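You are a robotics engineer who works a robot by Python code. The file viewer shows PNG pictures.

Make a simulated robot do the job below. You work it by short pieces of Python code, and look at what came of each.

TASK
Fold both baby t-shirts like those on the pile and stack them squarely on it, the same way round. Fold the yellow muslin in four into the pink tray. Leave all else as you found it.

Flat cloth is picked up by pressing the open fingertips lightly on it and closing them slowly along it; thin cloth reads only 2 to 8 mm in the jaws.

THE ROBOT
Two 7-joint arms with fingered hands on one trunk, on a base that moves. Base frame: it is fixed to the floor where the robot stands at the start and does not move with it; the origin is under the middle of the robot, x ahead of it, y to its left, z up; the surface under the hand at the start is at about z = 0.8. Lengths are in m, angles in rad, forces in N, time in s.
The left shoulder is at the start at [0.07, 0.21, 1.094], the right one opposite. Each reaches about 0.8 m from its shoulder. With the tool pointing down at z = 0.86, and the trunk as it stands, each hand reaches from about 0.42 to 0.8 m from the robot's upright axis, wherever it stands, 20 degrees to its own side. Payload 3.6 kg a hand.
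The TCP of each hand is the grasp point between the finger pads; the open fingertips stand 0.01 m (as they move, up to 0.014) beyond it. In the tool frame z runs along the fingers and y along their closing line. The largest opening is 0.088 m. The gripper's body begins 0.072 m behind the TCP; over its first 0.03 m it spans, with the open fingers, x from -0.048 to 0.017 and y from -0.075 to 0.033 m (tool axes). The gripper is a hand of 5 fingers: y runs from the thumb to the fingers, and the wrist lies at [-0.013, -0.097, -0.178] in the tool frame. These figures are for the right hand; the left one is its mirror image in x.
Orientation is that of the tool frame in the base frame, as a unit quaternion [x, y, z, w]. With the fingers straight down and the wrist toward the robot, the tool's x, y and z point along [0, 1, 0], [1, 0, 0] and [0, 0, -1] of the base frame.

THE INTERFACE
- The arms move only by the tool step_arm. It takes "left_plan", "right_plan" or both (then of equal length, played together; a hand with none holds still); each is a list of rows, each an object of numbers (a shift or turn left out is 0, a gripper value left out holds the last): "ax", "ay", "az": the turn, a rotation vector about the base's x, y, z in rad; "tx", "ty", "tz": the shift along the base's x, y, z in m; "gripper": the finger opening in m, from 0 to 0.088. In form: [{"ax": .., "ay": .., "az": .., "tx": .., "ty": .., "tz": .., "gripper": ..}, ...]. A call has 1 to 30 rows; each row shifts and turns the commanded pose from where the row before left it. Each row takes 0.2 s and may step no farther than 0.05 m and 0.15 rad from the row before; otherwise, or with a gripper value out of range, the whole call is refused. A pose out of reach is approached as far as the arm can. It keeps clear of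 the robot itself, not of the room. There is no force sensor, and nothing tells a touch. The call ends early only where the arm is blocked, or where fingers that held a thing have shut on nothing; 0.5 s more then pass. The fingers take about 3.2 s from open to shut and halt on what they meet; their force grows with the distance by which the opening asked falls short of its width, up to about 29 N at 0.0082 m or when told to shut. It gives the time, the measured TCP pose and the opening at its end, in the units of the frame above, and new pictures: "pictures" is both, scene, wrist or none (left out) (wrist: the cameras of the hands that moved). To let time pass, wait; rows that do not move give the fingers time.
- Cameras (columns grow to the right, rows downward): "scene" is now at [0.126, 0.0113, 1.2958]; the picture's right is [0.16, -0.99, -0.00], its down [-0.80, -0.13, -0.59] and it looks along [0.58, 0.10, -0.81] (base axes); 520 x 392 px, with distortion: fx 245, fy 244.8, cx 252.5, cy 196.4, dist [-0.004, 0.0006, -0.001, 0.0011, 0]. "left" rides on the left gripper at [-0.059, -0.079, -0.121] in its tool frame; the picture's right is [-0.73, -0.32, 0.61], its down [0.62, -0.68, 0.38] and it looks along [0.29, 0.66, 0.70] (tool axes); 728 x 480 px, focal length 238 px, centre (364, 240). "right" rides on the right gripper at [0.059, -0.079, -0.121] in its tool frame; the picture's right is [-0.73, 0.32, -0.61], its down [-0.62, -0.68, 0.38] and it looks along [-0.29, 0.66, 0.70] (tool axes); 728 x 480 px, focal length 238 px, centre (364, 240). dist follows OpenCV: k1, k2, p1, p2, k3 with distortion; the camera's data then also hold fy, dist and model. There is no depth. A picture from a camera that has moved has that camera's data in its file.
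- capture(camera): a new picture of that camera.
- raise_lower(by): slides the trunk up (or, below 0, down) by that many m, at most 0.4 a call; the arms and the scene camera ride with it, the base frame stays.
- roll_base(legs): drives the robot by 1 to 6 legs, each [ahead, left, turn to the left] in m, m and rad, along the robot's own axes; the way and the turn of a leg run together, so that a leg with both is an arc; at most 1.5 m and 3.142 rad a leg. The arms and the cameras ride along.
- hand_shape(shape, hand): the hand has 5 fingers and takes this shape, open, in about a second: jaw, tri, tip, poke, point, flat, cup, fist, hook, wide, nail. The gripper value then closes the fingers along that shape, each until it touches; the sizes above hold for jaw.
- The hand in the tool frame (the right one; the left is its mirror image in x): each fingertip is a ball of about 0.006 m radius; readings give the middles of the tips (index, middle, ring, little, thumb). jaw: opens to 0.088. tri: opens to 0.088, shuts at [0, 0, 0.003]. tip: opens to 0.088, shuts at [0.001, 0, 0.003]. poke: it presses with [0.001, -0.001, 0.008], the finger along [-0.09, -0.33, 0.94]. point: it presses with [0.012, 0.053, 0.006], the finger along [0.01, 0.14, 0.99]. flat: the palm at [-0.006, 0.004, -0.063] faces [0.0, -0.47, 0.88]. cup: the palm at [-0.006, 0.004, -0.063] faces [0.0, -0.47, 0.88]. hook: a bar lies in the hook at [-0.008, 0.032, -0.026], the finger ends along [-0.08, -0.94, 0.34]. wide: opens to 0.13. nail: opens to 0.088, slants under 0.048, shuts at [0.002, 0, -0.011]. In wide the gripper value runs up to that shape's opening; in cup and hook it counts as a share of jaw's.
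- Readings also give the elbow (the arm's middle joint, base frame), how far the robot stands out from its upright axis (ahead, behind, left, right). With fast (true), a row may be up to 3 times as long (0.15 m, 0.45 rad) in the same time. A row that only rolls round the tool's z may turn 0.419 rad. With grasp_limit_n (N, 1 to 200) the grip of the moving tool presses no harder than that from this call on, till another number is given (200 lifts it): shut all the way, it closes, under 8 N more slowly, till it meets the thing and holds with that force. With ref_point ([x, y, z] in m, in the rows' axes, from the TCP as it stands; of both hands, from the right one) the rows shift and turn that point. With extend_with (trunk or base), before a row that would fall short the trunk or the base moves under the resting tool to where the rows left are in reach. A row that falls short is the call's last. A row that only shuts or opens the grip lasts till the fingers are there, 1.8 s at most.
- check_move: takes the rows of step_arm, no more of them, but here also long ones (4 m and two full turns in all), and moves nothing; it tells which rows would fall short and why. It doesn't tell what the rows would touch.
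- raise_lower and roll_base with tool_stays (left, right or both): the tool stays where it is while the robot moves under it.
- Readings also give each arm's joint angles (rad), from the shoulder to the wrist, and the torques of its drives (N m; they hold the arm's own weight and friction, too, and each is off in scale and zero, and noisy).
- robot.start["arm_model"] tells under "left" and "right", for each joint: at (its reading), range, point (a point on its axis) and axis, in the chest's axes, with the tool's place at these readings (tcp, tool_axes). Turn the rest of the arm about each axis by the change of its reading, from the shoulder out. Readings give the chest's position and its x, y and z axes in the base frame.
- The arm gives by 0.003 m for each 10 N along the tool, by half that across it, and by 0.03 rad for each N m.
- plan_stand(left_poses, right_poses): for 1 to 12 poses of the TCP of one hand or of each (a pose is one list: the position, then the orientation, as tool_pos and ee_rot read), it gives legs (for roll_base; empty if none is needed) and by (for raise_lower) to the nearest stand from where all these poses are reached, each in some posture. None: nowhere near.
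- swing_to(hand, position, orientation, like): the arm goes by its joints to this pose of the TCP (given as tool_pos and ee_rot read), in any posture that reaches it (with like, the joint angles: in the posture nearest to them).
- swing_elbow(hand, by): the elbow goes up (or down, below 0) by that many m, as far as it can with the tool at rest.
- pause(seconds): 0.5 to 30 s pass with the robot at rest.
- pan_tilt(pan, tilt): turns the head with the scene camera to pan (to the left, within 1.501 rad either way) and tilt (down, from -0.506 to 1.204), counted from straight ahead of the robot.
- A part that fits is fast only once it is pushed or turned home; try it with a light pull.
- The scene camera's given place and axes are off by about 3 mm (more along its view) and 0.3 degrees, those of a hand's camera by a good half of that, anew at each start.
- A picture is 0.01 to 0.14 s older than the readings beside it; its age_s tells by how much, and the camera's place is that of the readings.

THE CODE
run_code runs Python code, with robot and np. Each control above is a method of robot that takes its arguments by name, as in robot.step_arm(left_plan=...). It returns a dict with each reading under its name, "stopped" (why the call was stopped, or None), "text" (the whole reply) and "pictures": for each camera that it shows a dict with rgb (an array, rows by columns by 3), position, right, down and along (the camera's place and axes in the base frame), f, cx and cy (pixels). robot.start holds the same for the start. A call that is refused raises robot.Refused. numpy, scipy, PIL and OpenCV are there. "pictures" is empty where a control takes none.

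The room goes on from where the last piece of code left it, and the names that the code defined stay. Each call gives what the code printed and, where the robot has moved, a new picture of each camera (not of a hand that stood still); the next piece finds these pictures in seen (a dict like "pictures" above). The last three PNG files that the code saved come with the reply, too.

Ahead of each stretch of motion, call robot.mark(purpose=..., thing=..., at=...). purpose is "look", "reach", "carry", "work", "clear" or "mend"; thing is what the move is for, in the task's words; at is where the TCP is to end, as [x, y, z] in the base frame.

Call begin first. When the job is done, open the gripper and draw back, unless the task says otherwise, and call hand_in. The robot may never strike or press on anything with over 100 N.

Request:
begin()

```text
The code runs in /workdir/runs/start0.
time: 0.0
left_tool_pos: [0.5546, 0.1245, 1.0411]
left_ee_rot: [0.706, 0.708, -0.001, -0.001]
left_grip_width: 0.0878
left_shape: jaw
left_fingertips: [[-0.0045, 0.0486, 0.0017], [0.0087, 0.0503, 0.0039], [0.0228, 0.0498, 0.0], [0.0362, 0.0478, -0.0156], [0.0001, -0.0497, 0.0018]]
left_joint angles: [2.194, 0.658, -1.963, 1.827, 1.443, -1.183, 1.199]
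left_joint torques: [12.49, -1.16, 5.68, -2.16, -0.46, 0.11, 0.05]
left_elbow: [0.287, 0.377, 1.236]
right_tool_pos: [0.4882, -0.2042, 1.039]
right_ee_rot: [0.707, 0.707, -0.001, -0.001]
right_grip_width: 0.0878
right_shape: jaw
right_fingertips: [[0.0046, 0.0489, 0.002], [-0.0084, 0.0503, 0.0023], [-0.0231, 0.0494, 0.0005], [-0.036, 0.0484, -0.0158], [-0.0004, -0.0509, 0.0011]]
right_joint angles: [2.379, 0.979, -2.087, 2.128, 1.44, -1.199, 1.15]
right_joint torques: [10.27, -5.17, 6.39, -1.49, -0.37, 0.26, 0.04]
right_elbow: [0.213, -0.451, 1.223]
trunk travel left (down, up): [-0.63, 0.31]
robot x, y, heading: [0.0004, -0.0018, -0.001]
stands out: [0.62, 0.27, 0.45, 0.52]
chest position: [0.003, -0.0004, 1.0942]
chest axes: [[1.0, 0.0, -0.0027], [0.0, 1.0, 0.0003], [0.0027, -0.0003, 1.0]]
head pan, tilt: [0.162, 0.937]
at 0 s; pictures: scene, right, left
```

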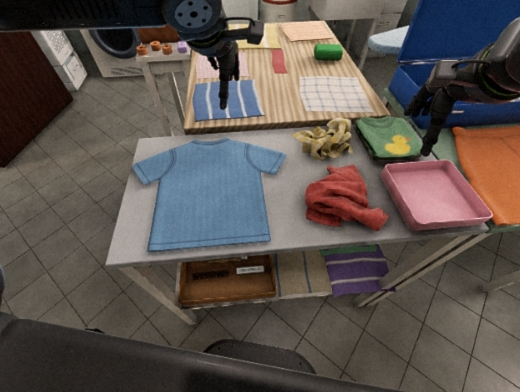

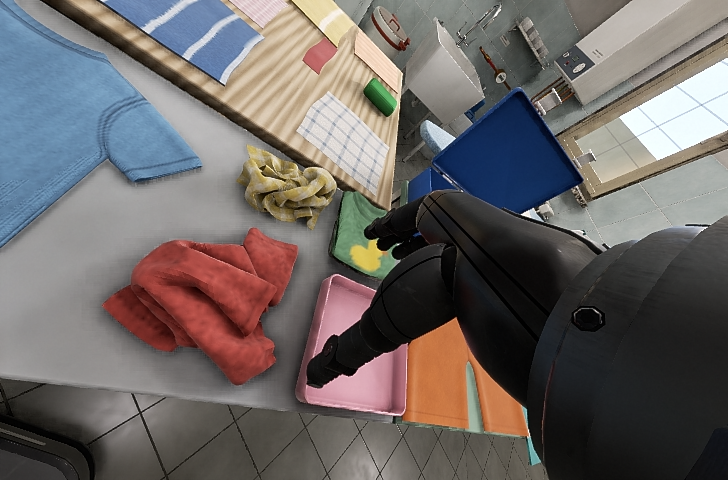

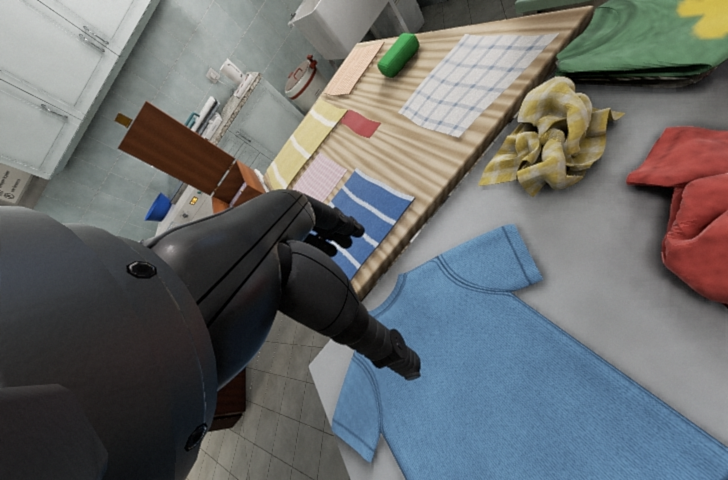

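```python
import numpy as np, cv2
from PIL import Image
S=robot.start
print(S.keys())
for k,p in S['pictures'].items():
    print(k,{a:(b if a!='rgb' else b.shape) for a,b in p.items()})
print(S['arm_model'])
def sv(p,name,s=2,box=None):
    im=Image.fromarray(p['rgb'])
    if box: im=im.crop(box)
    im=im.resize((int(im.width*s),int(im.height*s)),Image.LANCZOS); im.save(name)
sv(S['pictures']['scene'],'a.png',4,(90,90,520,290))
sv(S['pictures']['right'],'b.png',4,(200,120,480,430))
sv(S['pictures']['left'],'c.png',4,(450,0,728,260))
```

```text
dict_keys(['stopped', 'text', 'time', 'left_tool_pos', 'left_ee_rot', 'left_grip_width', 'left_shape', 'left_fingertips', 'left_joint angles', 'left_joint torques', 'left_elbow', 'right_tool_pos', 'right_ee_rot', 'right_grip_width', 'right_shape', 'right_fingertips', 'right_joint angles', 'right_joint torques', 'right_elbow', 'trunk travel left (down, up)', 'robot x, y, heading', 'stands out', 'chest position', 'chest axes', 'head pan, tilt', 'pictures', 'arm_model'])
scene {'position': array([0.126 , 0.0113, 1.2958]), 'right': array([ 1.609e-01, -9.870e-01, -8.000e-04]), 'down': array([-0.797 , -0.1295, -0.5899]), 'along': array([ 0.5821,  0.0955, -0.8075]), 'f': 245.0, 'cx': 252.5, 'cy': 196.4, 'fy': 244.8, 'dist': array([-0.004 ,  0.0006, -0.001 ,  0.0011,  0.    ]), 'model': 'radial', 'age_s': 0.072, 'rgb': (392, 520, 3)}
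right {'position': array([ 0.4107, -0.1455,  1.1587]), 'right': array([ 0.3235, -0.7262,  0.6066]), 'down': array([-0.683 , -0.6229, -0.3814]), 'along': array([ 0.6548, -0.291 , -0.6975]), 'f': 238.2, 'cx': 364.0, 'cy': 240.0, 'age_s': 0.097, 'rgb': (480, 728, 3)}
left {'position': array([0.4763, 0.066 , 1.1615]), 'right': array([-0.3249, -0.7264, -0.6056]), 'down': array([-0.6829,  0.6232, -0.3811]), 'along': array([ 0.6543,  0.2897, -0.6986]), 'f': 238.2, 'cx': 364.0, 'cy': 240.0, 'age_s': 0.081, 'rgb': (480, 728, 3)}
{'left': {'at': [2.19318, 0.65834, -1.9635, 1.82719, 1.44286, -1.18298, 1.19887], 'range': [[-1.15192, 2.96706], [-0.40143, 2.56563], [-2.56563, 2.56563], [0.03491, 2.51327], [-2.86234, 2.86234], [-1.41372, 1.41372], [-3.00197, 3.00197]], 'point': [[0.067, 0.1427, 0.0003], [0.067, 0.2107, 0.0003], [0.1261, 0.267, 0.0428], [0.2837, 0.3771, 0.1428], [0.3531, 0.3086, 0.1469], [0.4516, 0.1379, 0.1276], [0.4848, 0.1379, 0.0838]], 'axis': [[0.0, -1.0, 0.0003], [-0.5852, 0.0003, 0.8109], [-0.6414, -0.612, -0.4627], [0.3508, 0.3024, -0.8863], [-0.4973, 0.8621, 0.0973], [-0.7422, -0.3647, -0.5622], [-0.6039, 0.0003, 0.7971]], 'slides': [False, False, False, False, False, False, False], 'tcp': [0.5489, 0.1252, -0.0499], 'tool_axes': [[-0.0009, 1.0, -0.0011], [1.0, 0.0009, 0.0026], [0.0026, -0.0011, -1.0]]}, 'right': {'at': [2.37853, 0.97913, -2.08811, 2.12721, 1.44025, -1.19939, 1.14965], 'range': [[-1.15192, 2.96706], [-0.40143, 2.56563], [-2.56563, 2.56563], [0.03491, 2.51327], [-2.86234, 2.86234], [-1.41372, 1.41372], [-3.00197, 3.00197]], 'point': [[0.067, -0.142, 0.0004], [0.067, -0.2099, 0.0004], [0.1024, -0.2863, 0.0376], [0.2099, -0.4504, 0.1298], [0.2813, -0.3842, 0.137], [0.385, -0.2159, 0.1253], [0.4182, -0.216, 0.0815]], 'axis': [[0.0, -1.0, 0.0003], [0.7246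, -0.0002, -0.6892], [0.3844, -0.8299, 0.4044], [-0.3468, 0.2762, 0.8963], [0.5235, 0.85, -0.0593], [0.7265, -0.4089, 0.5523], [0.6048, -0.0011, -0.7963]], 'slides': [False, False, False, False, False, False, False], 'tcp': [0.4825, -0.2035, -0.0522], 'tool_axes': [[0.0007, 1.0, -0.0009], [1.0, -0.0007, 0.0038], [0.0038, -0.0009, -1.0]]}}
at 0 s; pictures: a.png, b.png, c.png
```

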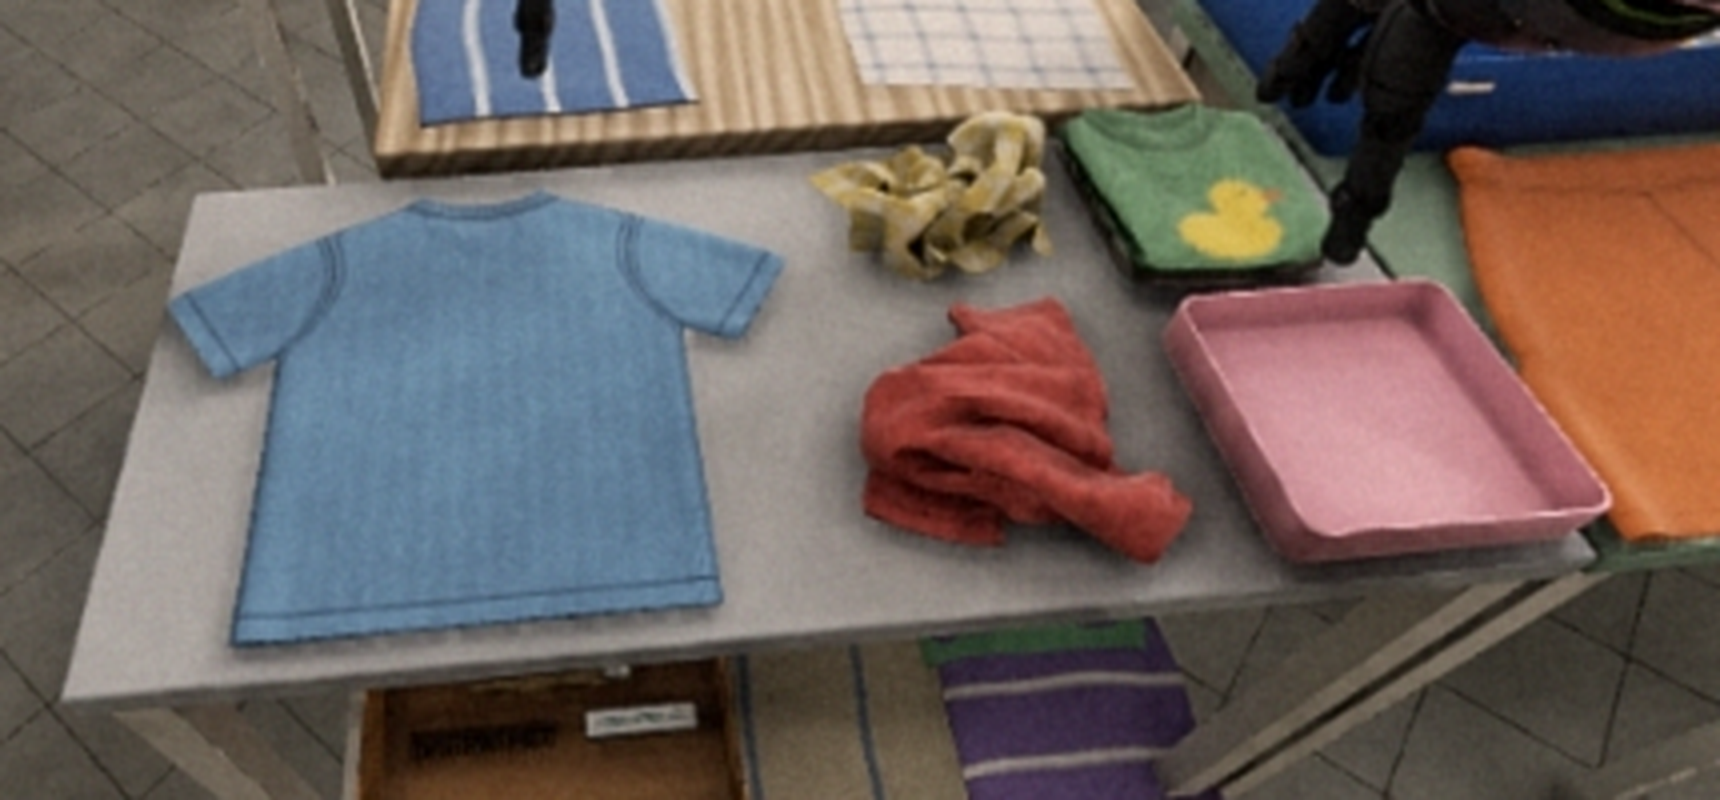

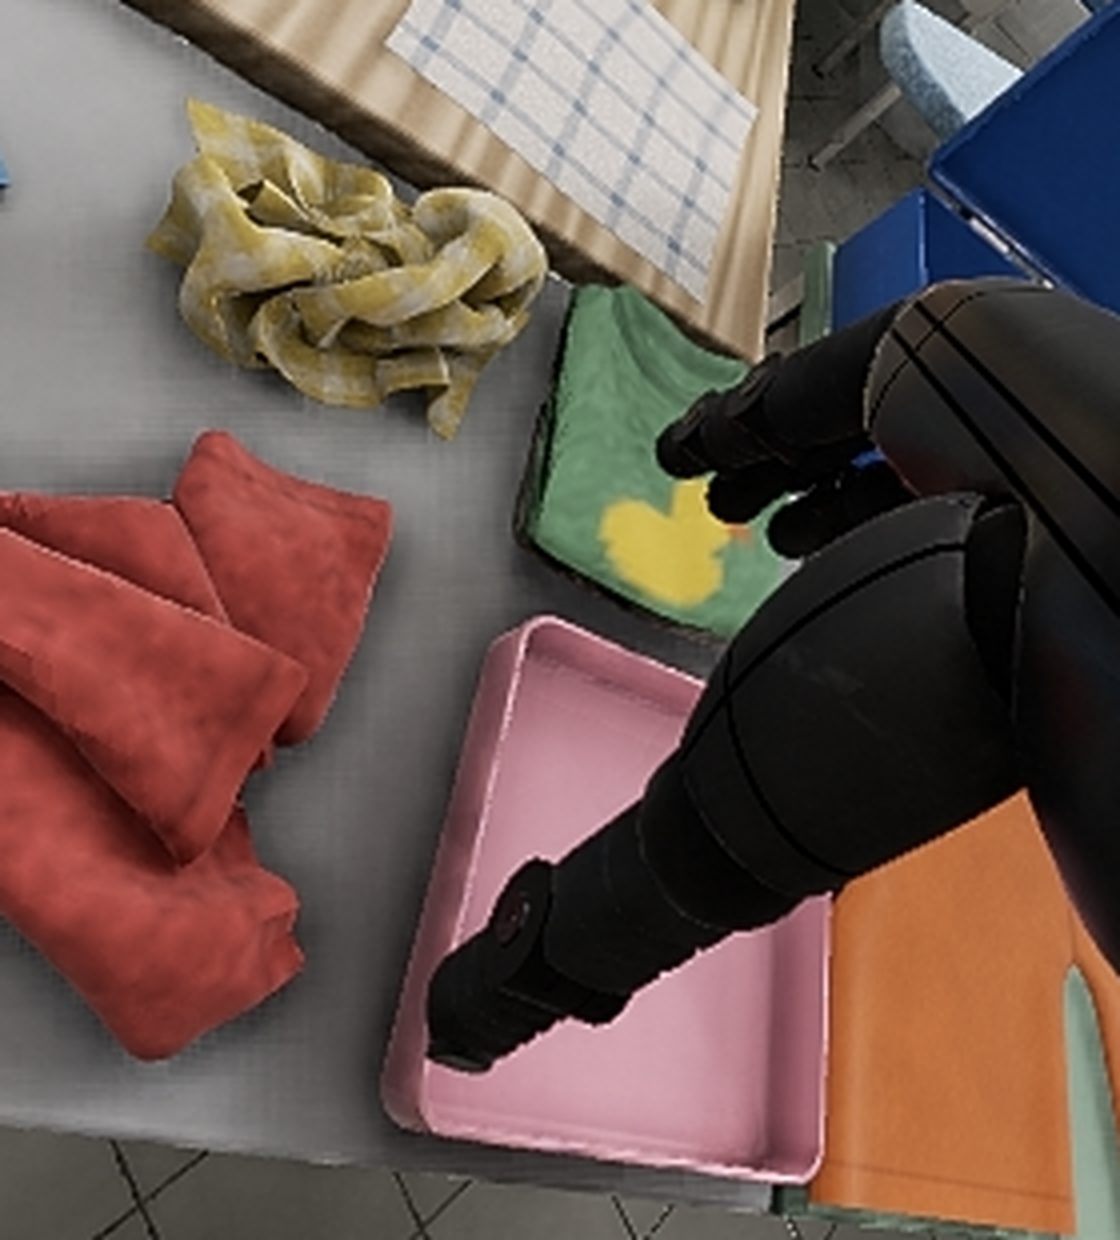

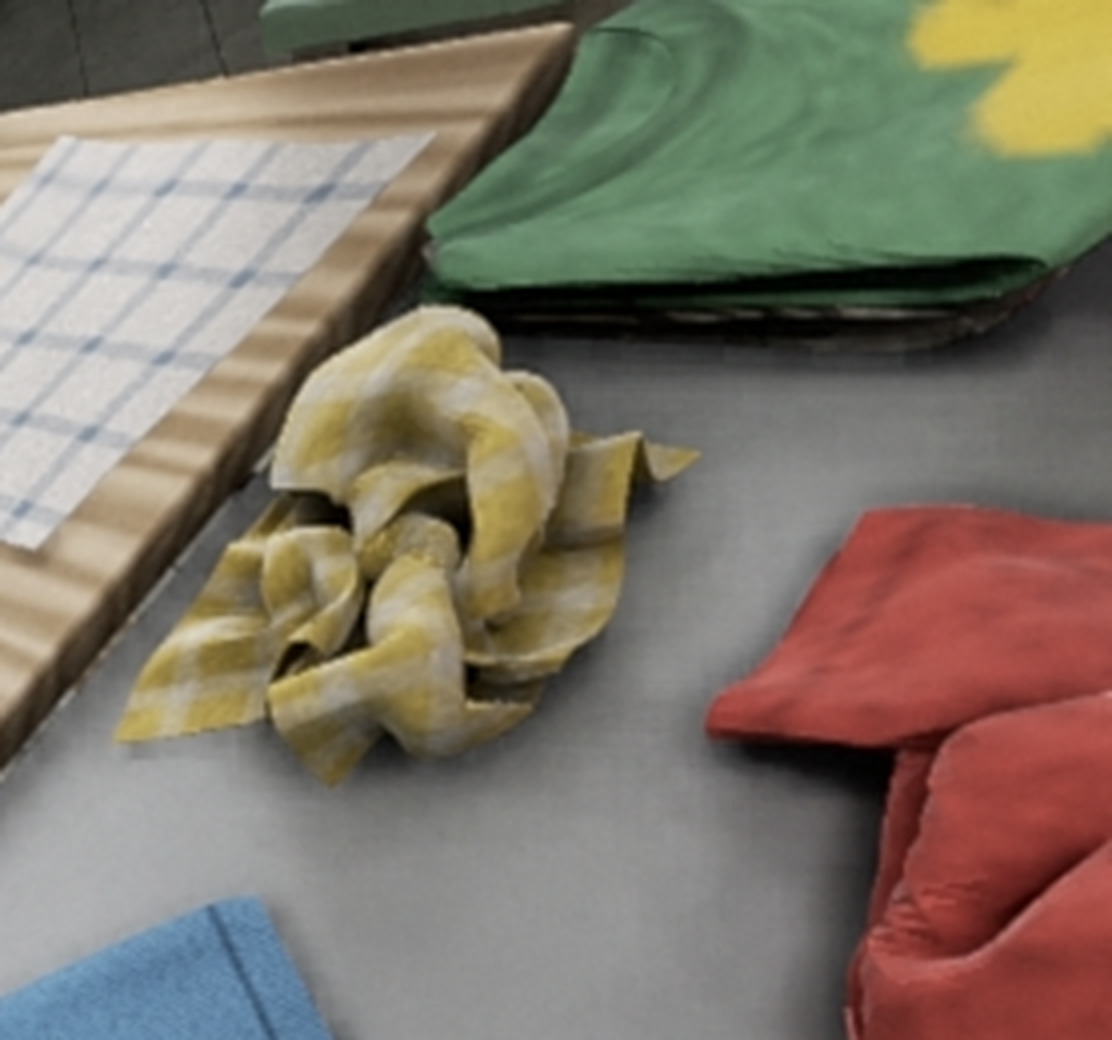

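```python
def ray(p,u,v):
    fy=p.get('fy',p['f'])
    x=(u-p['cx'])/p['f']; y=(v-p['cy'])/fy
    if 'dist' in p:
        K=np.array([[p['f'],0,p['cx']],[0,fy,p['cy']],[0,0,1]])
        x,y=cv2.undistortPoints(np.array([[[u,v]]],float),K,np.array(p['dist'],float))[0,0]
    d=x*np.array(p['right'])+y*np.array(p['down'])+np.array(p['along'])
    return np.array(p['position']),d/np.linalg.norm(d)
def onz(p,u,v,z):
    o,d=ray(p,u,v); return o+d*(z-o[2])/d[2]
def proj(p,P):
    P=np.asarray(P,float); D=P-np.array(p['position'])
    Z=D@np.array(p['along']); x=D@np.array(p['right'])/Z; y=D@np.array(p['down'])/Z
    if 'dist' in p:
        k1,k2,p1,p2,k3=p['dist']; r2=x*x+y*y; c=1+k1*r2+k2*r2**2+k3*r2**3
        x,y=x*c+2*p1*x*y+p2*(r2+2*x*x), y*c+p1*(r2+2*y*y)+2*p2*x*y
    u=x*p['f']+p['cx']; v=y*p.get('fy',p['f'])+p['cy']
    u=np.where(Z>0.01,u,-1e4)
    return np.stack([u,v],-1)
def tri(obs):
    A=np.zeros((3,3));b=np.zeros(3)
    for p,u,v in obs:
        o,d=ray(p,u,v); M=np.eye(3)-np.outer(d,d); A+=M;b+=M@o
    X=np.linalg.solve(A,b)
    return X.round(4),[np.round(proj(p,X)-[u,v],1) for p,u,v in obs]
def top(p,name=None,z=0.8,xr=(0.3,0.85),yr=(-0.55,0.55),res=1500,grid=0.05,pts=None):
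    H=int((xr[1]-xr[0])*res);W=int((yr[1]-yr[0])*res)
    xs=xr[1]-(np.arange(H)+.5)/res; ys=yr[1]-(np.arange(W)+.5)/res
    X,Y=np.meshgrid(xs,ys,indexing='ij')
    uv=proj(p,np.stack([X,Y,np.full_like(X,z)],-1)).astype(np.float32)
    im=cv2.remap(p['rgb'],uv[...,0],uv[...,1],cv2.INTER_CUBIC)
    if grid:
        ov=im.copy()
        for x in np.arange(np.ceil(xr[0]/grid)*grid,xr[1],grid):
            r=int((xr[1]-x)*res); cv2.line(ov,(0,r),(W,r),(255,255,255),1)
        for y in np.arange(np.ceil(yr[0]/grid)*grid,yr[1],grid):
            c=int((yr[1]-y)*res); cv2.line(ov,(c,0),(c,H),(255,255,255),1)
        im=cv2.addWeighted(ov,0.3,im,0.7,0)
        for x in np.arange(np.ceil(xr[0]/grid)*grid,xr[1],grid):
            r=int((xr[1]-x)*res); cv2.putText(im,'%.2f'%x,(2,r-2),0,0.45,(255,255,0),1,cv2.LINE_AA)
        for y in np.arange(np.ceil(yr[0]/grid)*grid,yr[1],grid):
            c=int((yr[1]-y)*res); cv2.putText(im,'%.2f'%y,(c+2,12),0,0.45,(255,255,0),1,cv2.LINE_AA)
    if pts is not None:
        for q in pts: cv2.circle(im,(int((yr[1]-q[1])*res),int((xr[1]-q[0])*res)),4,(255,0,255),1)
    if name: Image.fromarray(im).save(name)
    return im
P0=S['pictures']
sc,ri,le=P0['scene'],P0['right'],P0['left']
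print('sleeve top',tri([(sc,90+783/4,90+258/4),(ri,202,162),(le,514,225)]))
print('sleeve bot',tri([(sc,90+742/4,90+340/4),(ri,134,182),(le,543,279)]))
print('armpit',tri([(sc,90+684/4,90+326/4),(ri,108,158),(le,514,293)]))
print('mus corner',tri([(sc,90+810/4,90+180/4),(ri,200+190/4,120+98/4),(le,450+116/4,741/4)]))
print('green corner',tri([(sc,90+1063/4,90+125/4),(ri,200+578/4,120+286/4),(le,450+428/4,225/4)]))
print('green corner2',tri([(sc,90+1140/4,90+266/4),(ri,200+530/4,120+535/4),(le,450+1045/4,262/4)]))
print('tray',tri([(sc,90+1190/4,90+298/4),(ri,200+535/4,120+620/4)]))
print('tray',tri([(sc,90+1320/4,90+532/4),(ri,200+425/4,120+1125/4)]))
print('tray',tri([(sc,90+1608/4,90+505/4),(ri,200+815/4,120+1175/4)]))
print('wood table corner',tri([(sc,90+1200/4,90+98/4),(ri,200+762/4,120+360/4),(le,450+572/4,25/4)]))
top(sc,'a.png');top(ri,'b.png');top(le,'c.png');
```

```text
sleeve top (array([ 0.6423, -0.0014,  0.8067]), [array([ 0.7, -0.9]), array([-1.1,  1.8]), array([-1.6,  0.7])])
sleeve bot (array([0.5631, 0.0212, 0.8023]), [array([-0.2, -0.5]), array([1.2, 0.8]), array([0.3, 1.2])])
armpit (array([0.5677, 0.0589, 0.8037]), [array([ 0.6, -0.3]), array([-0.3,  0.8]), array([-1.2,  0.8])])
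mus corner (array([ 0.7356, -0.0138,  0.8017]), [array([ 0.2, -0.9]), array([-0. ,  1.1]), array([-0.3,  1.1])])
green corner (array([ 0.7818, -0.1963,  0.8443]), [array([ 1.7, -2.3]), array([ 2.6, -2.4]), array([ 2.4, 10.5])])
green corner2 (array([ 0.6451, -0.2385,  0.8327]), [array([ 1.7, -0.8]), array([-0.3, -0.8]), array([-1.7,  4.6])])
tray (array([ 0.6064, -0.2562,  0.842 ]), [array([0., 0.]), array([0., 0.])])
tray (array([ 0.4441, -0.3013,  0.8371]), [array([0.4, 0.1]), array([-0.4, -0.4])])
tray (array([ 0.4881, -0.4628,  0.8364]), [array([ 0.9, -0.1]), array([-0.9, -0.4])])
wood table corner (array([ 0.851 , -0.3107,  0.8262]), [array([ 0.9, -0.5]), array([-1.1,  0.2]), array([-0.7,  0.3])])
at 0 s; pictures: a.png, b.png, c.png
```

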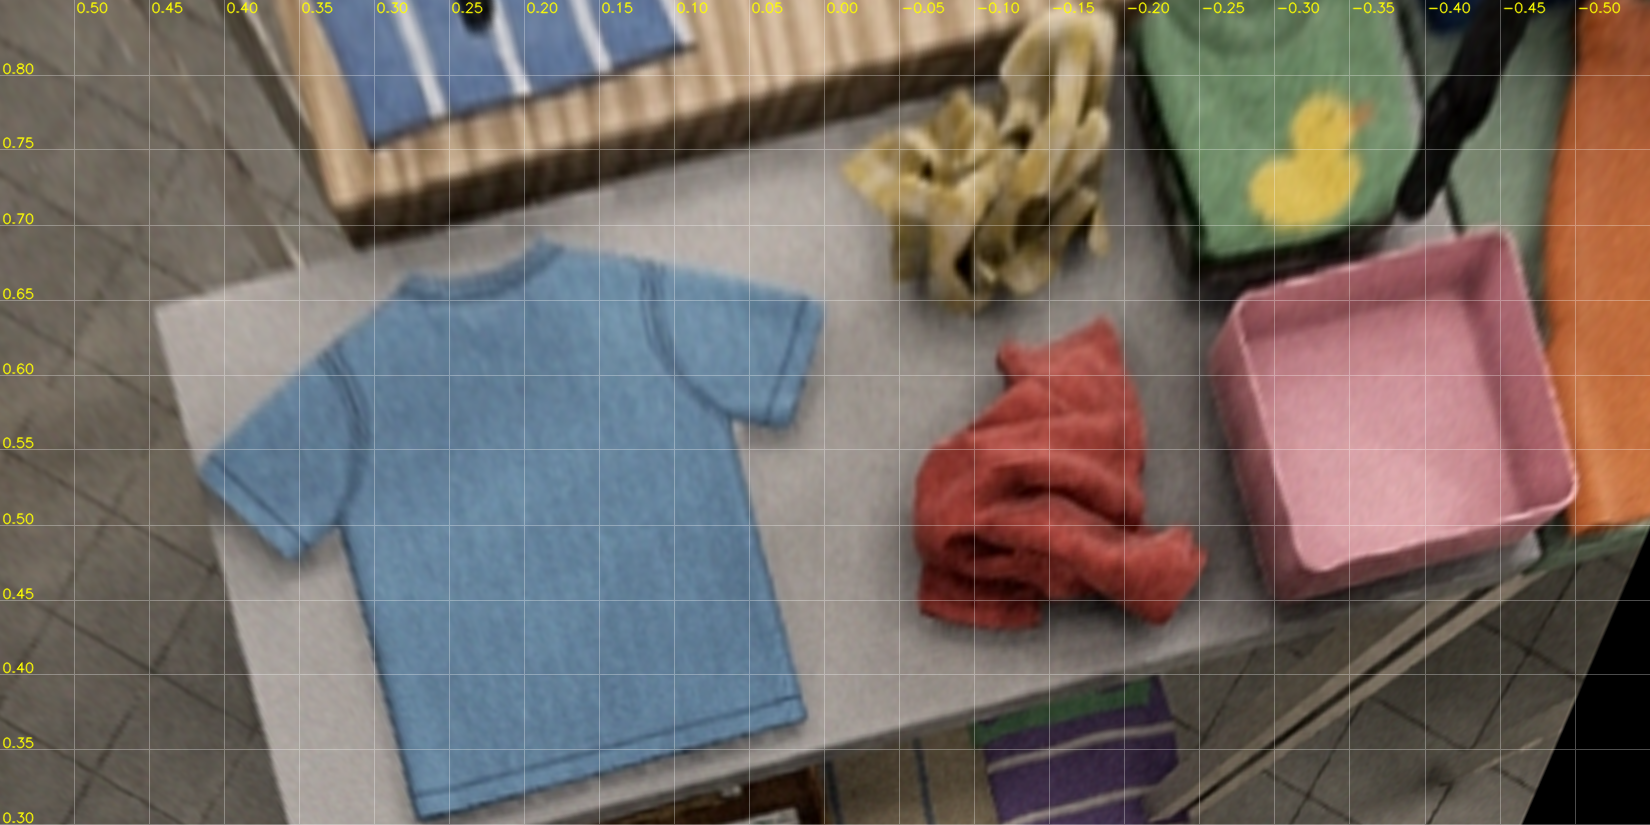

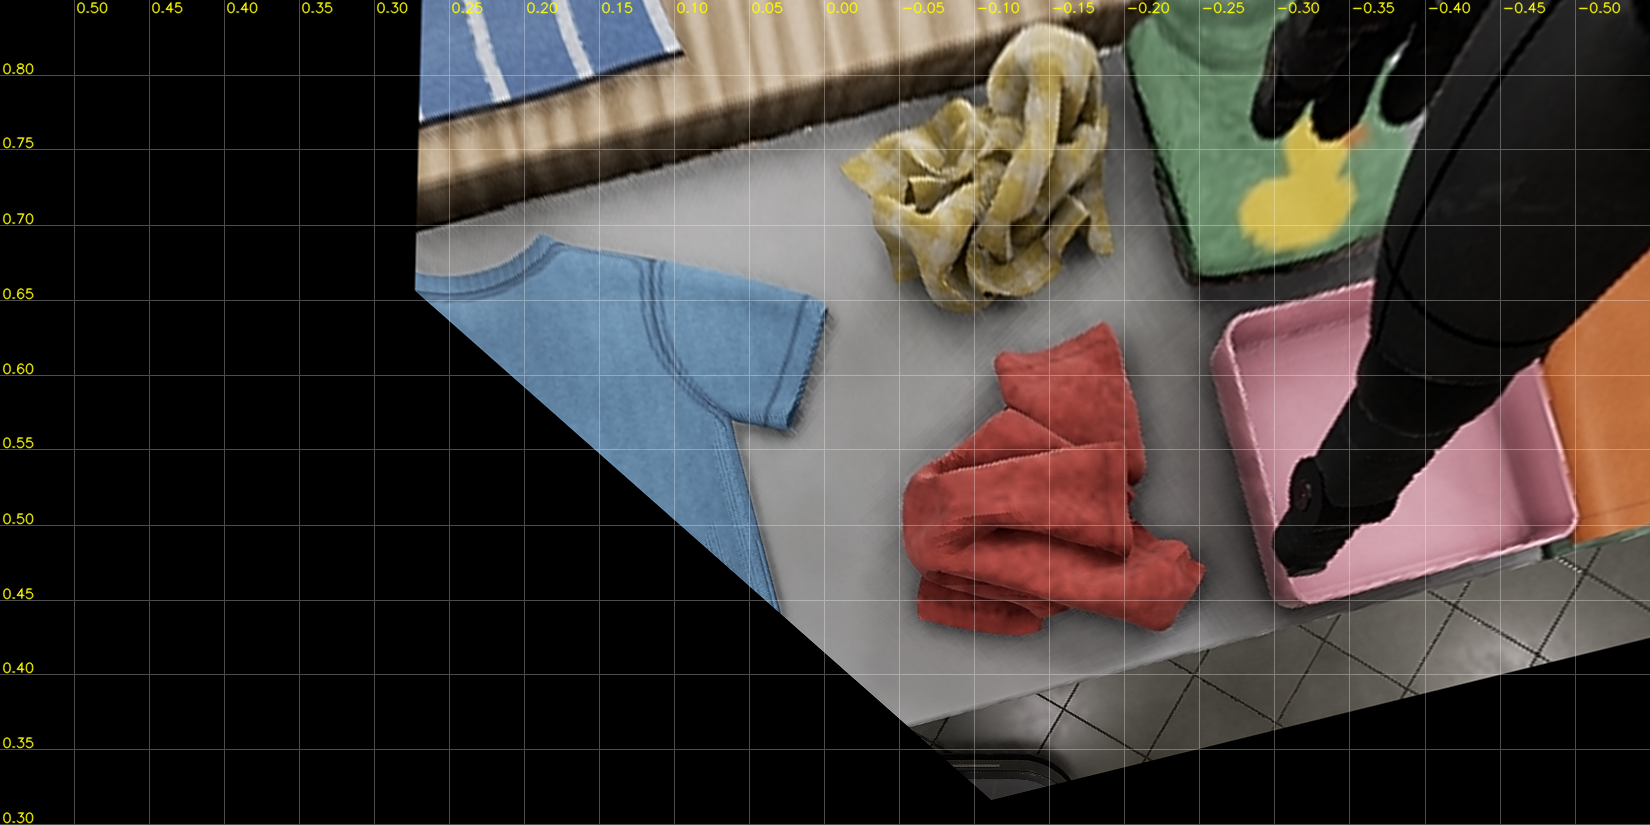

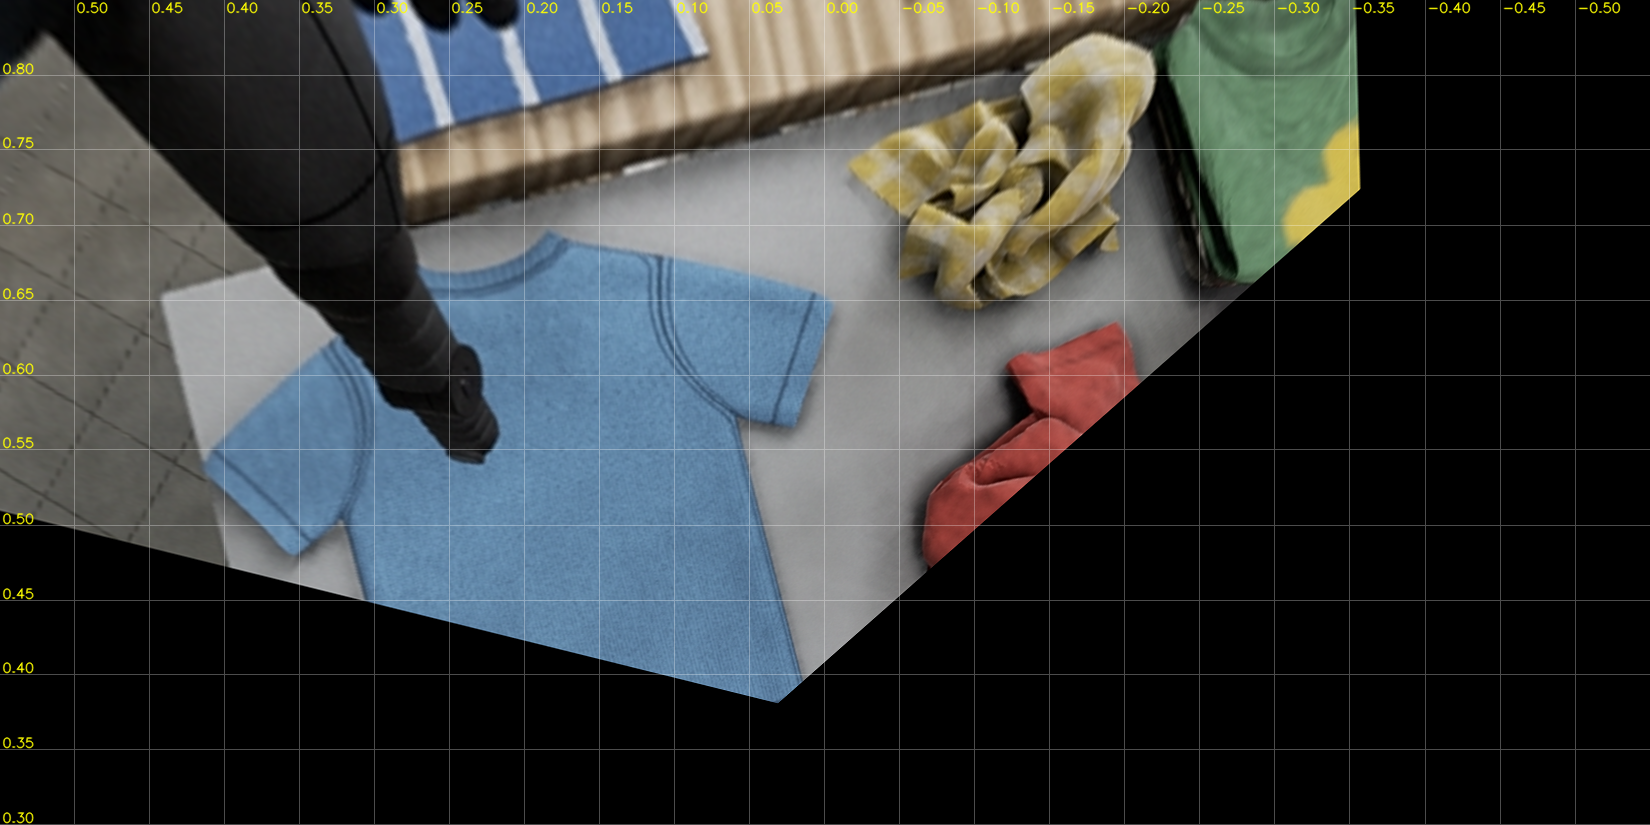

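```python
TH=0.257
Rt=np.array([[np.cos(TH),-np.sin(TH),0],[np.sin(TH),np.cos(TH),0],[0,0,1]])
def B(q): return np.asarray(q,float)@Rt.T     # table->base
def T(q): return np.asarray(q,float)@Rt       # base->table
def top(p,name=None,z=0.8,xr=(0.28,0.80),yr=(-0.65,0.35),res=1600,grid=0.05,pts=None,gain=1.0):
    H=int((xr[1]-xr[0])*res);W=int((yr[1]-yr[0])*res)
    xs=xr[1]-(np.arange(H)+.5)/res; ys=yr[1]-(np.arange(W)+.5)/res
    X,Y=np.meshgrid(xs,ys,indexing='ij')
    uv=proj(p,B(np.stack([X,Y,np.full_like(X,z)],-1))).astype(np.float32)
    im=cv2.remap(p['rgb'],uv[...,0],uv[...,1],cv2.INTER_CUBIC)
    if gain!=1: im=np.clip(im.astype(float)*gain,0,255).astype(np.uint8)
    if grid:
        ov=im.copy()
        gx=np.arange(np.ceil(xr[0]/grid-1e-6)*grid,xr[1],grid); gy=np.arange(np.ceil(yr[0]/grid-1e-6)*grid,yr[1],grid)
        for x in gx:
            r=int((xr[1]-x)*res); cv2.line(ov,(0,r),(W,r),(255,255,255),1)
        for y in gy:
            c=int((yr[1]-y)*res); cv2.line(ov,(c,0),(c,H),(255,255,255),1)
        im=cv2.addWeighted(ov,0.3,im,0.7,0)
        for x in gx:
            r=int((xr[1]-x)*res); cv2.putText(im,'%.2f'%x,(2,r-2),0,0.45,(255,255,0),1,cv2.LINE_AA)
        for y in gy:
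            c=int((yr[1]-y)*res); cv2.putText(im,'%.2f'%y,(c+2,12),0,0.45,(255,255,0),1,cv2.LINE_AA)
    if pts is not None:
        for q in pts: cv2.circle(im,(int((yr[1]-q[1])*res),int((xr[1]-q[0])*res)),4,(255,0,255),1)
    if name: Image.fromarray(im).save(name)
    return im
top(sc,'a.png',z=0.802)
ims=[top(p,z=0.835,xr=(0.33,0.8),yr=(-0.62,-0.32),res=1800,gain=1.3) for p in (sc,ri,le)]
Image.fromarray(np.hstack(ims)).save('b.png')
im=np.clip((le['rgb'][0:110,540:728]/255.)**0.55*255,0,255).astype(np.uint8)
Image.fromarray(im).resize((188*8,110*8),Image.LANCZOS).save('c.png')
```

```text
at 0 s; pictures: a.png, b.png, c.png
```

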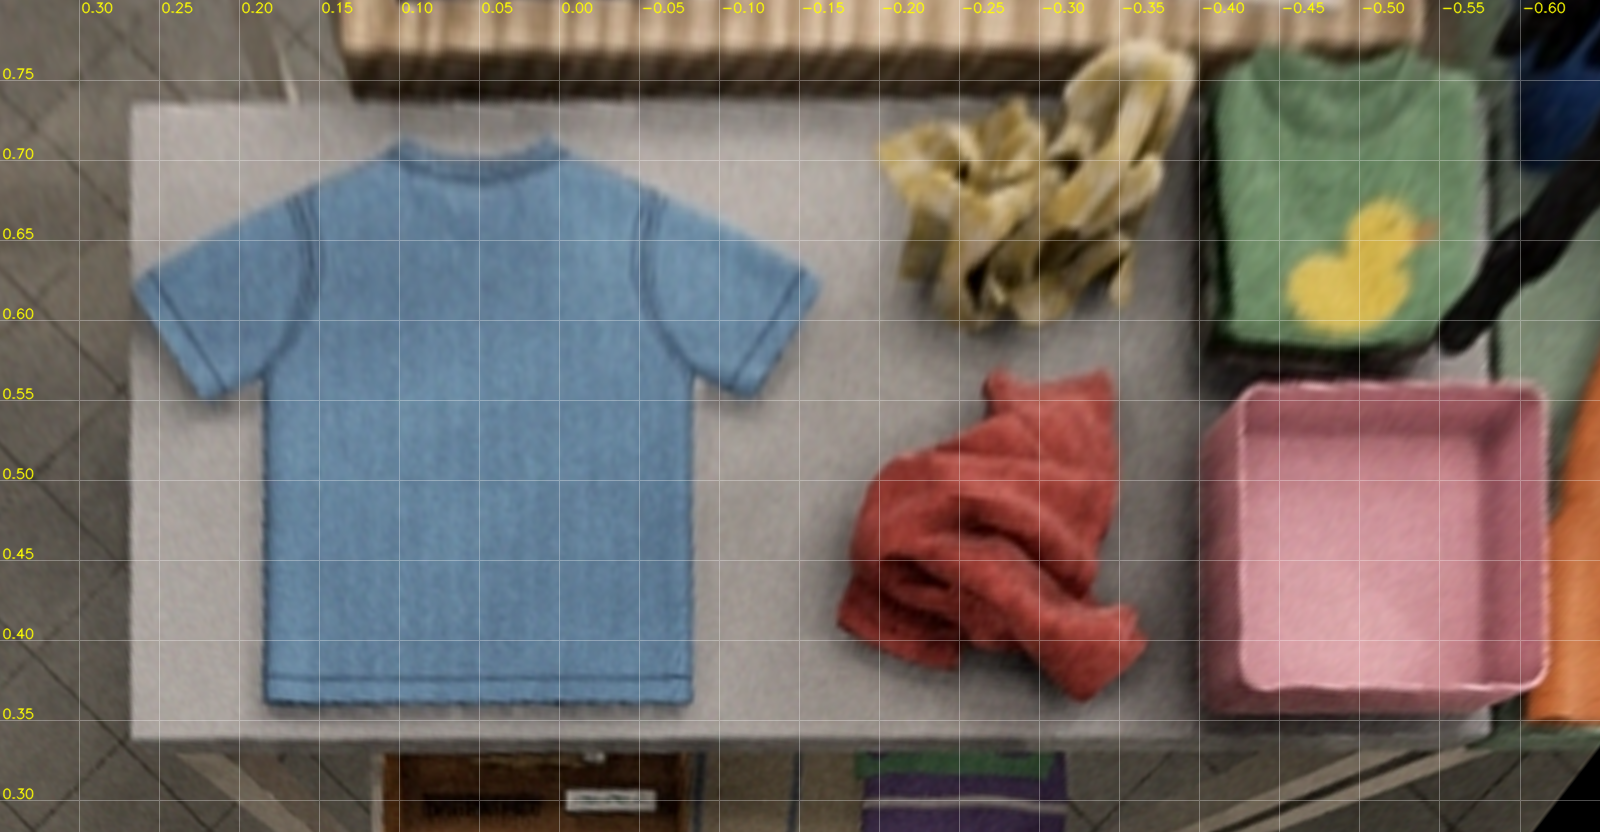

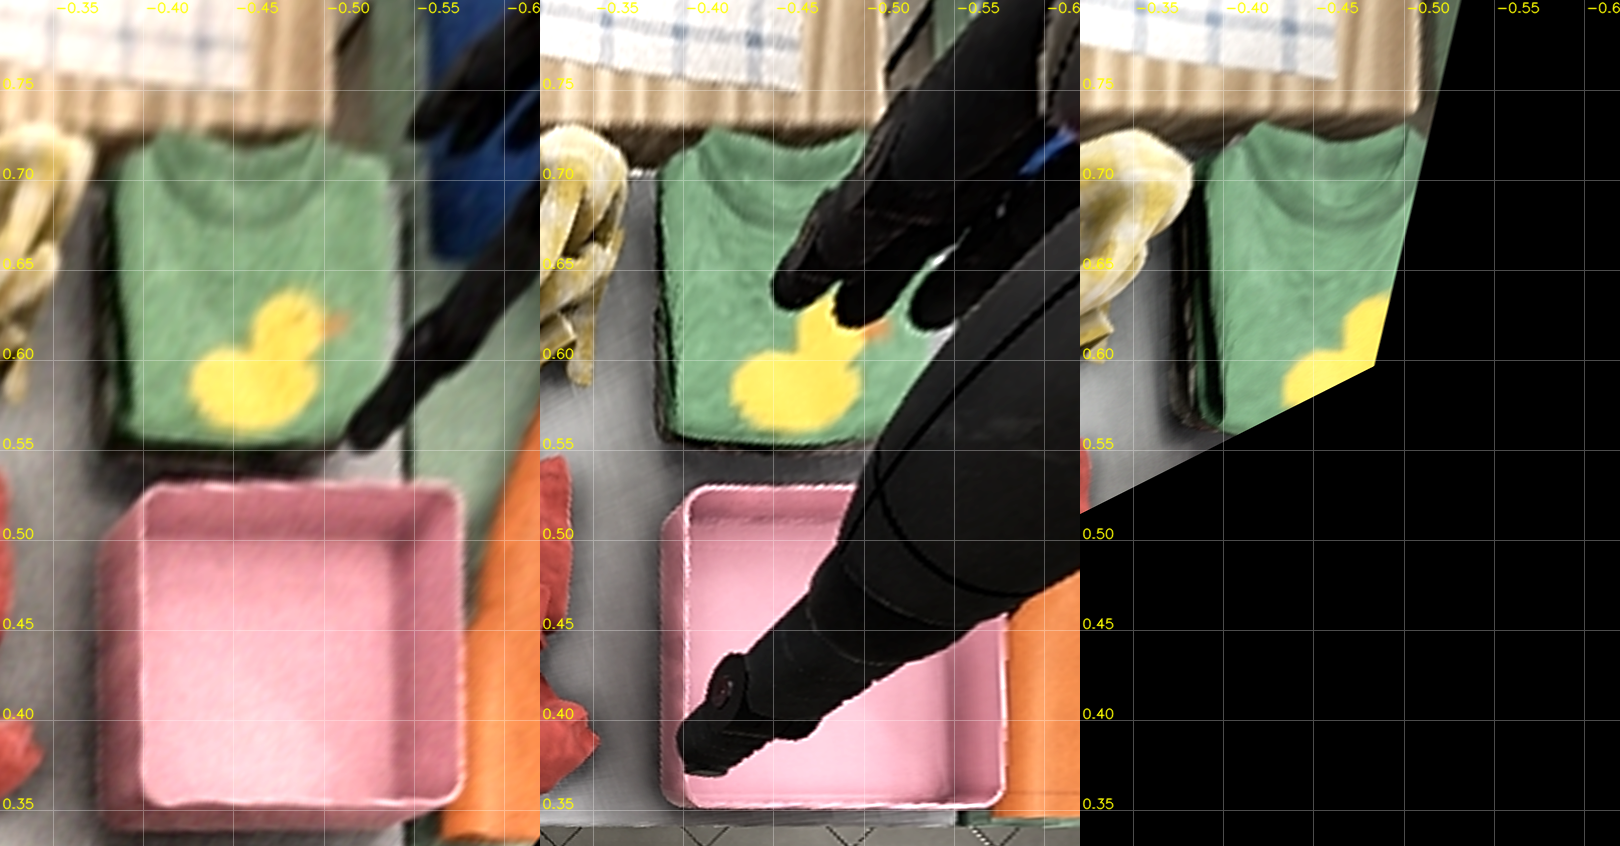

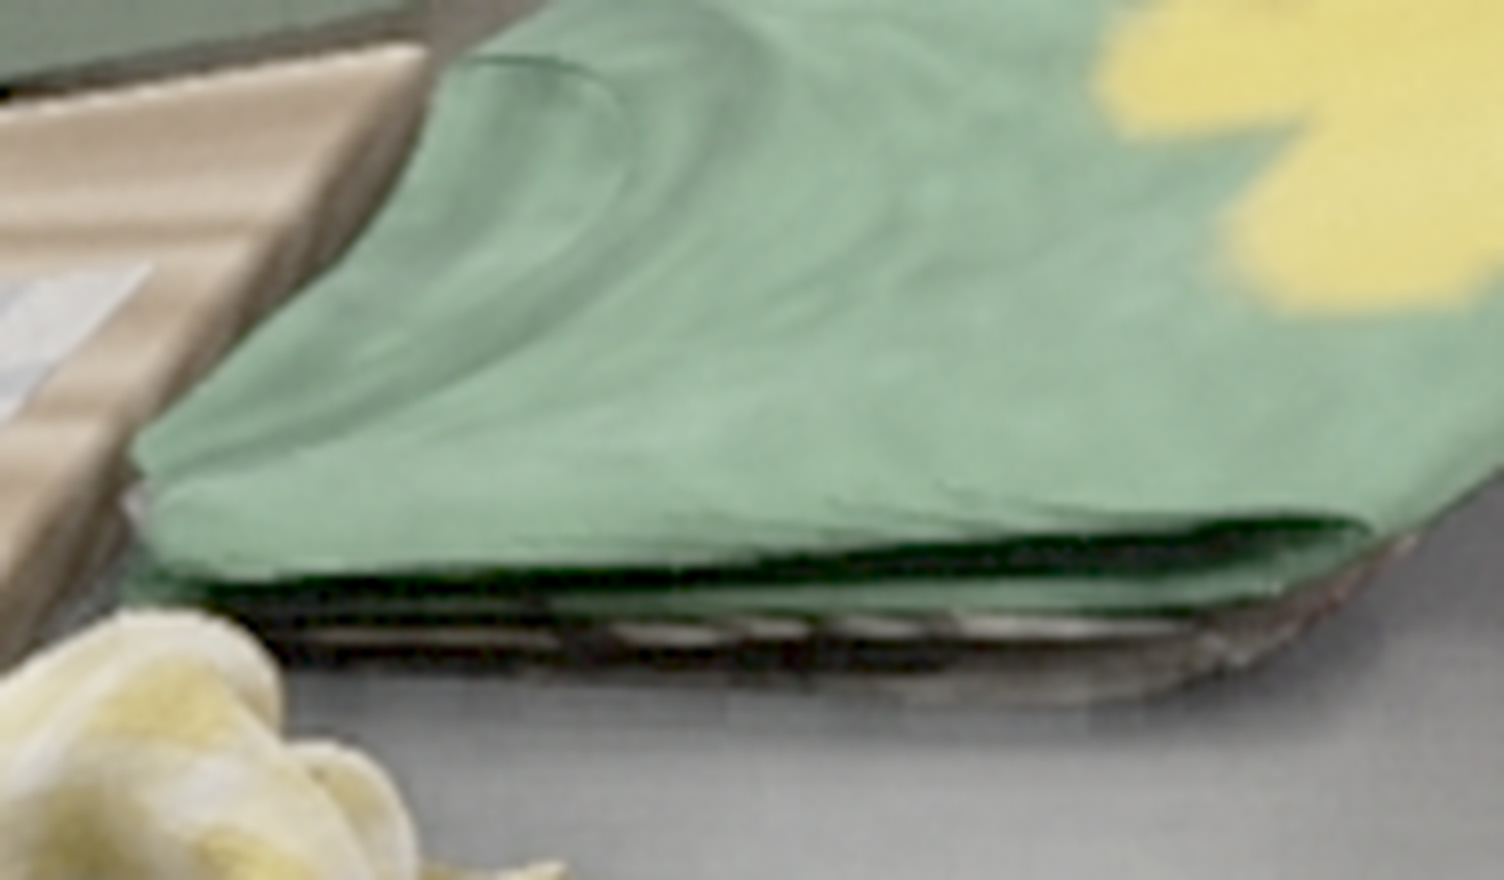

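```python
from scipy.spatial.transform import Rotation as Ro, Slerp
from scipy.optimize import least_squares
AM=S['arm_model']
def rod(a,t):
    K=np.array([[0,-a[2],a[1]],[a[2],0,-a[0]],[-a[1],a[0],0]]); return np.eye(3)+np.sin(t)*K+(1-np.cos(t))*K@K
ARM={h:dict(at=np.array(AM[h]['at']),rg=np.array(AM[h]['range']),pt=np.array(AM[h]['point']),ax=np.array(AM[h]['axis'])/np.linalg.norm(AM[h]['axis'],axis=1)[:,None],tcp=np.array(AM[h]['tcp']),R=Ro.from_matrix(np.array(AM[h]['tool_axes']).T).as_matrix()) for h in('left','right')}
def fk(h,q,full=False):
    A=ARM[h]; R=np.eye(3); t=np.zeros(3); pts=[];axs=[]
    for i in range(7):
        pts.append(R@A['pt'][i]+t); axs.append(R@A['ax'][i])
        Ri=rod(A['ax'][i],q[i]-A['at'][i]); ti=A['pt'][i]-Ri@A['pt'][i]
        t=R@ti+t; R=R@Ri
    p=R@A['tcp']+t; Rr=R@A['R']
    return (p,Rr,np.array(pts),np.array(axs)) if full else (p,Rr)
def ik(h,p,R,q0=None,it=80):
    A=ARM[h]; q=(A['at'] if q0 is None else np.array(q0)).copy(); lo=A['rg'][:,0]+0.03; hi=A['rg'][:,1]-0.03
    for k in range(it):
        pp,RR,pts,axs=fk(h,q,True)
        e=np.r_[p-pp,0.2*Ro.from_matrix(R@RR.T).as_rotvec()]
        if np.linalg.norm(e)<3e-4: break
        J=np.vstack([np.cross(axs,pp-pts).T,0.2*axs.T]); free=np.ones(7,bool)
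        for _ in range(3):
            Jf=J*free; dq=Jf.T@np.linalg.solve(Jf@Jf.T+2e-4*np.eye(6),e)
            bad=((q<=lo+1e-6)&(dq<0))|((q>=hi-1e-6)&(dq>0))
            if not bad.any(): break
            free&=~bad
        dq*=min(1,0.25/np.abs(dq).max()); q=np.clip(q+dq,lo,hi)
    return q,np.linalg.norm(e)
R0=np.array([[0,1,0],[1,0,0],[0,0,-1.]]).T
def ori(psi,tilt=0,roll=0):
    # table frame. psi: heading of thumb->fingers (deg, 0 = away from robot, + left); tilt>0: finger axis leans toward the finger side (wrist lower, behind)
    return Ro.from_euler('z',psi,degrees=True).as_matrix()@Ro.from_euler('y',-tilt,degrees=True).as_matrix()@Ro.from_euler('x',roll,degrees=True).as_matrix()@R0
def reach(h,pT,RT,stand,cz=1.094,q0=None):
    Rs=Ro.from_euler('z',stand[2],degrees=True).as_matrix()
    p=Rs.T@(np.array(pT)-[stand[0],stand[1],cz]); return ik(h,p,Rs.T@RT,q0)
for cz in (1.094,1.2):
  print('chest',cz)
  for x,y in [(0.36,-0.1),(0.36,0.1),(0.42,-0.15),(0.42,0),(0.42,0.13),(0.55,-0.25),(0.55,0),(0.55,0.15),(0.68,-0.2),(0.68,0),(0.68,0.18),(0.76,-0.1)]:
    s=''
    for sg in(-1,1):
        q=None; last=None
        for psi in np.arange(30,sg*200,sg*10):
            q,e=reach('right',[x,y,0.81],ori(psi),(0,0,0),cz,q)
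            if e<2e-3: last=psi
            elif last is not None: break
        s+=' %s'%last
    print((x,y),s)
```

```text
chest 1.094
(0.36, -0.1)  -40 190
(0.36, 0.1)  -30 190
(0.42, -0.15)  -80 190
(0.42, 0)  -90 190
(0.42, 0.13)  -30 160
(0.55, -0.25)  -100 120
(0.55, 0)  -70 130
(0.55, 0.15)  -20 100
(0.68, -0.2)  -80 60
(0.68, 0)  -40 60
(0.68, 0.18)  None None
(0.76, -0.1)  None None
chest 1.2
(0.36, -0.1)  -30 190
(0.36, 0.1)  -20 190
(0.42, -0.15)  -70 190
(0.42, 0)  -80 190
(0.42, 0.13)  -20 160
(0.55, -0.25)  -110 110
(0.55, 0)  -70 120
(0.55, 0.15)  -20 90
(0.68, -0.2)  -60 40
(0.68, 0)  -10 40
(0.68, 0.18)  None None
(0.76, -0.1)  None None
at 0 s; pictures: none, as the robot has not moved
```

```python
last=S
def meas(r,h):
    return T(r[h+'_tool_pos']), Rt.T@Ro.from_quat(r[h+'_ee_rot']).as_matrix()
cur={}
def sync(r,hs=('left','right')):
    for h in hs:
        p,R=meas(r,h); g=cur[h][2] if h in cur else 0.088
        cur[h]=(p,R,g)
def stand_now(r=None):
    x,y,a=(r or last)['robot x, y, heading']; q=T([x,y,0]); return (q[0],q[1],np.degrees(a-TH))
def roll_to(u,v,deg=0,**kw):
    global last
    su,sv_,sa=stand_now(); d=Ro.from_euler('z',-sa,degrees=True).apply([u-su,v-sv_,0]); t=np.radians(deg-sa)
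    # a leg with a turn is an arc: undo it
    if abs(t)>1e-3:
        A=np.array([[np.sin(t),-(1-np.cos(t))],[1-np.cos(t),np.sin(t)]])/t; d2=np.linalg.solve(A,d[:2])
    else: d2=d[:2]
    r=robot.roll_base(legs=[[float(d2[0]),float(d2[1]),float(t)]],**kw); last=r; sync(r)
    print('stand',np.round(stand_now(),4),r['stopped']); return r
sync(S)
robot.mark(purpose='reach',thing='blue t-shirt',at=B([0.55,0.17,1.04]).tolist())
r=roll_to(0.0,0.05,0)
r=robot.pan_tilt(pan=0.0,tilt=0.95); last=r
print(r['text'])
top(r['pictures']['scene'],'a.png',z=0.802);
```

```text
stand [0.0057 0.0519 0.2292] None
time: 2.5
left_tool_pos: [0.4911, 0.3123, 1.0411]
left_ee_rot: [0.609, 0.793, -0.001, -0.001]
left_grip_width: 0.0878
left_shape: jaw
left_fingertips: [[-0.0045, 0.0486, 0.0017], [0.0087, 0.0503, 0.0039], [0.0228, 0.0498, 0.0], [0.0362, 0.0478, -0.0156], [0.0001, -0.0497, 0.0018]]
left_joint angles: [2.194, 0.658, -1.963, 1.827, 1.443, -1.183, 1.199]
left_joint torques: [12.29, -1.57, 5.64, -2.06, -0.44, 0.1, 0.05]
left_elbow: [0.168, 0.488, 1.236]
right_tool_pos: [0.5112, -0.0223, 1.0386]
right_ee_rot: [0.61, 0.792, -0.001, -0.001]
right_grip_width: 0.0878
right_shape: jaw
right_fingertips: [[0.0046, 0.0489, 0.002], [-0.0084, 0.0503, 0.0023], [-0.0231, 0.0494, 0.0005], [-0.036, 0.0484, -0.0158], [-0.0004, -0.0509, 0.0011]]
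right_joint angles: [2.377, 0.979, -2.087, 2.126, 1.44, -1.199, 1.148]
right_joint torques: [10.1, -5.15, 6.44, -1.49, -0.37, 0.24, 0.04]
right_elbow: [0.308, -0.331, 1.223]
trunk travel left (down, up): [-0.63, 0.31]
robot x, y, heading: [-0.0077, 0.0517, 0.261]
stands out: [0.62, 0.27, 0.45, 0.52]
chest position: [-0.0101, 0.0506, 1.0941]
chest axes: [[0.9667, 0.2558, -0.0027], [-0.2558, 0.9667, 0.0004], [0.0027, 0.0003, 1.0]]
head pan, tilt: [0.002, 0.948]
at 3 s; pictures: scene, right, left, a.png
```

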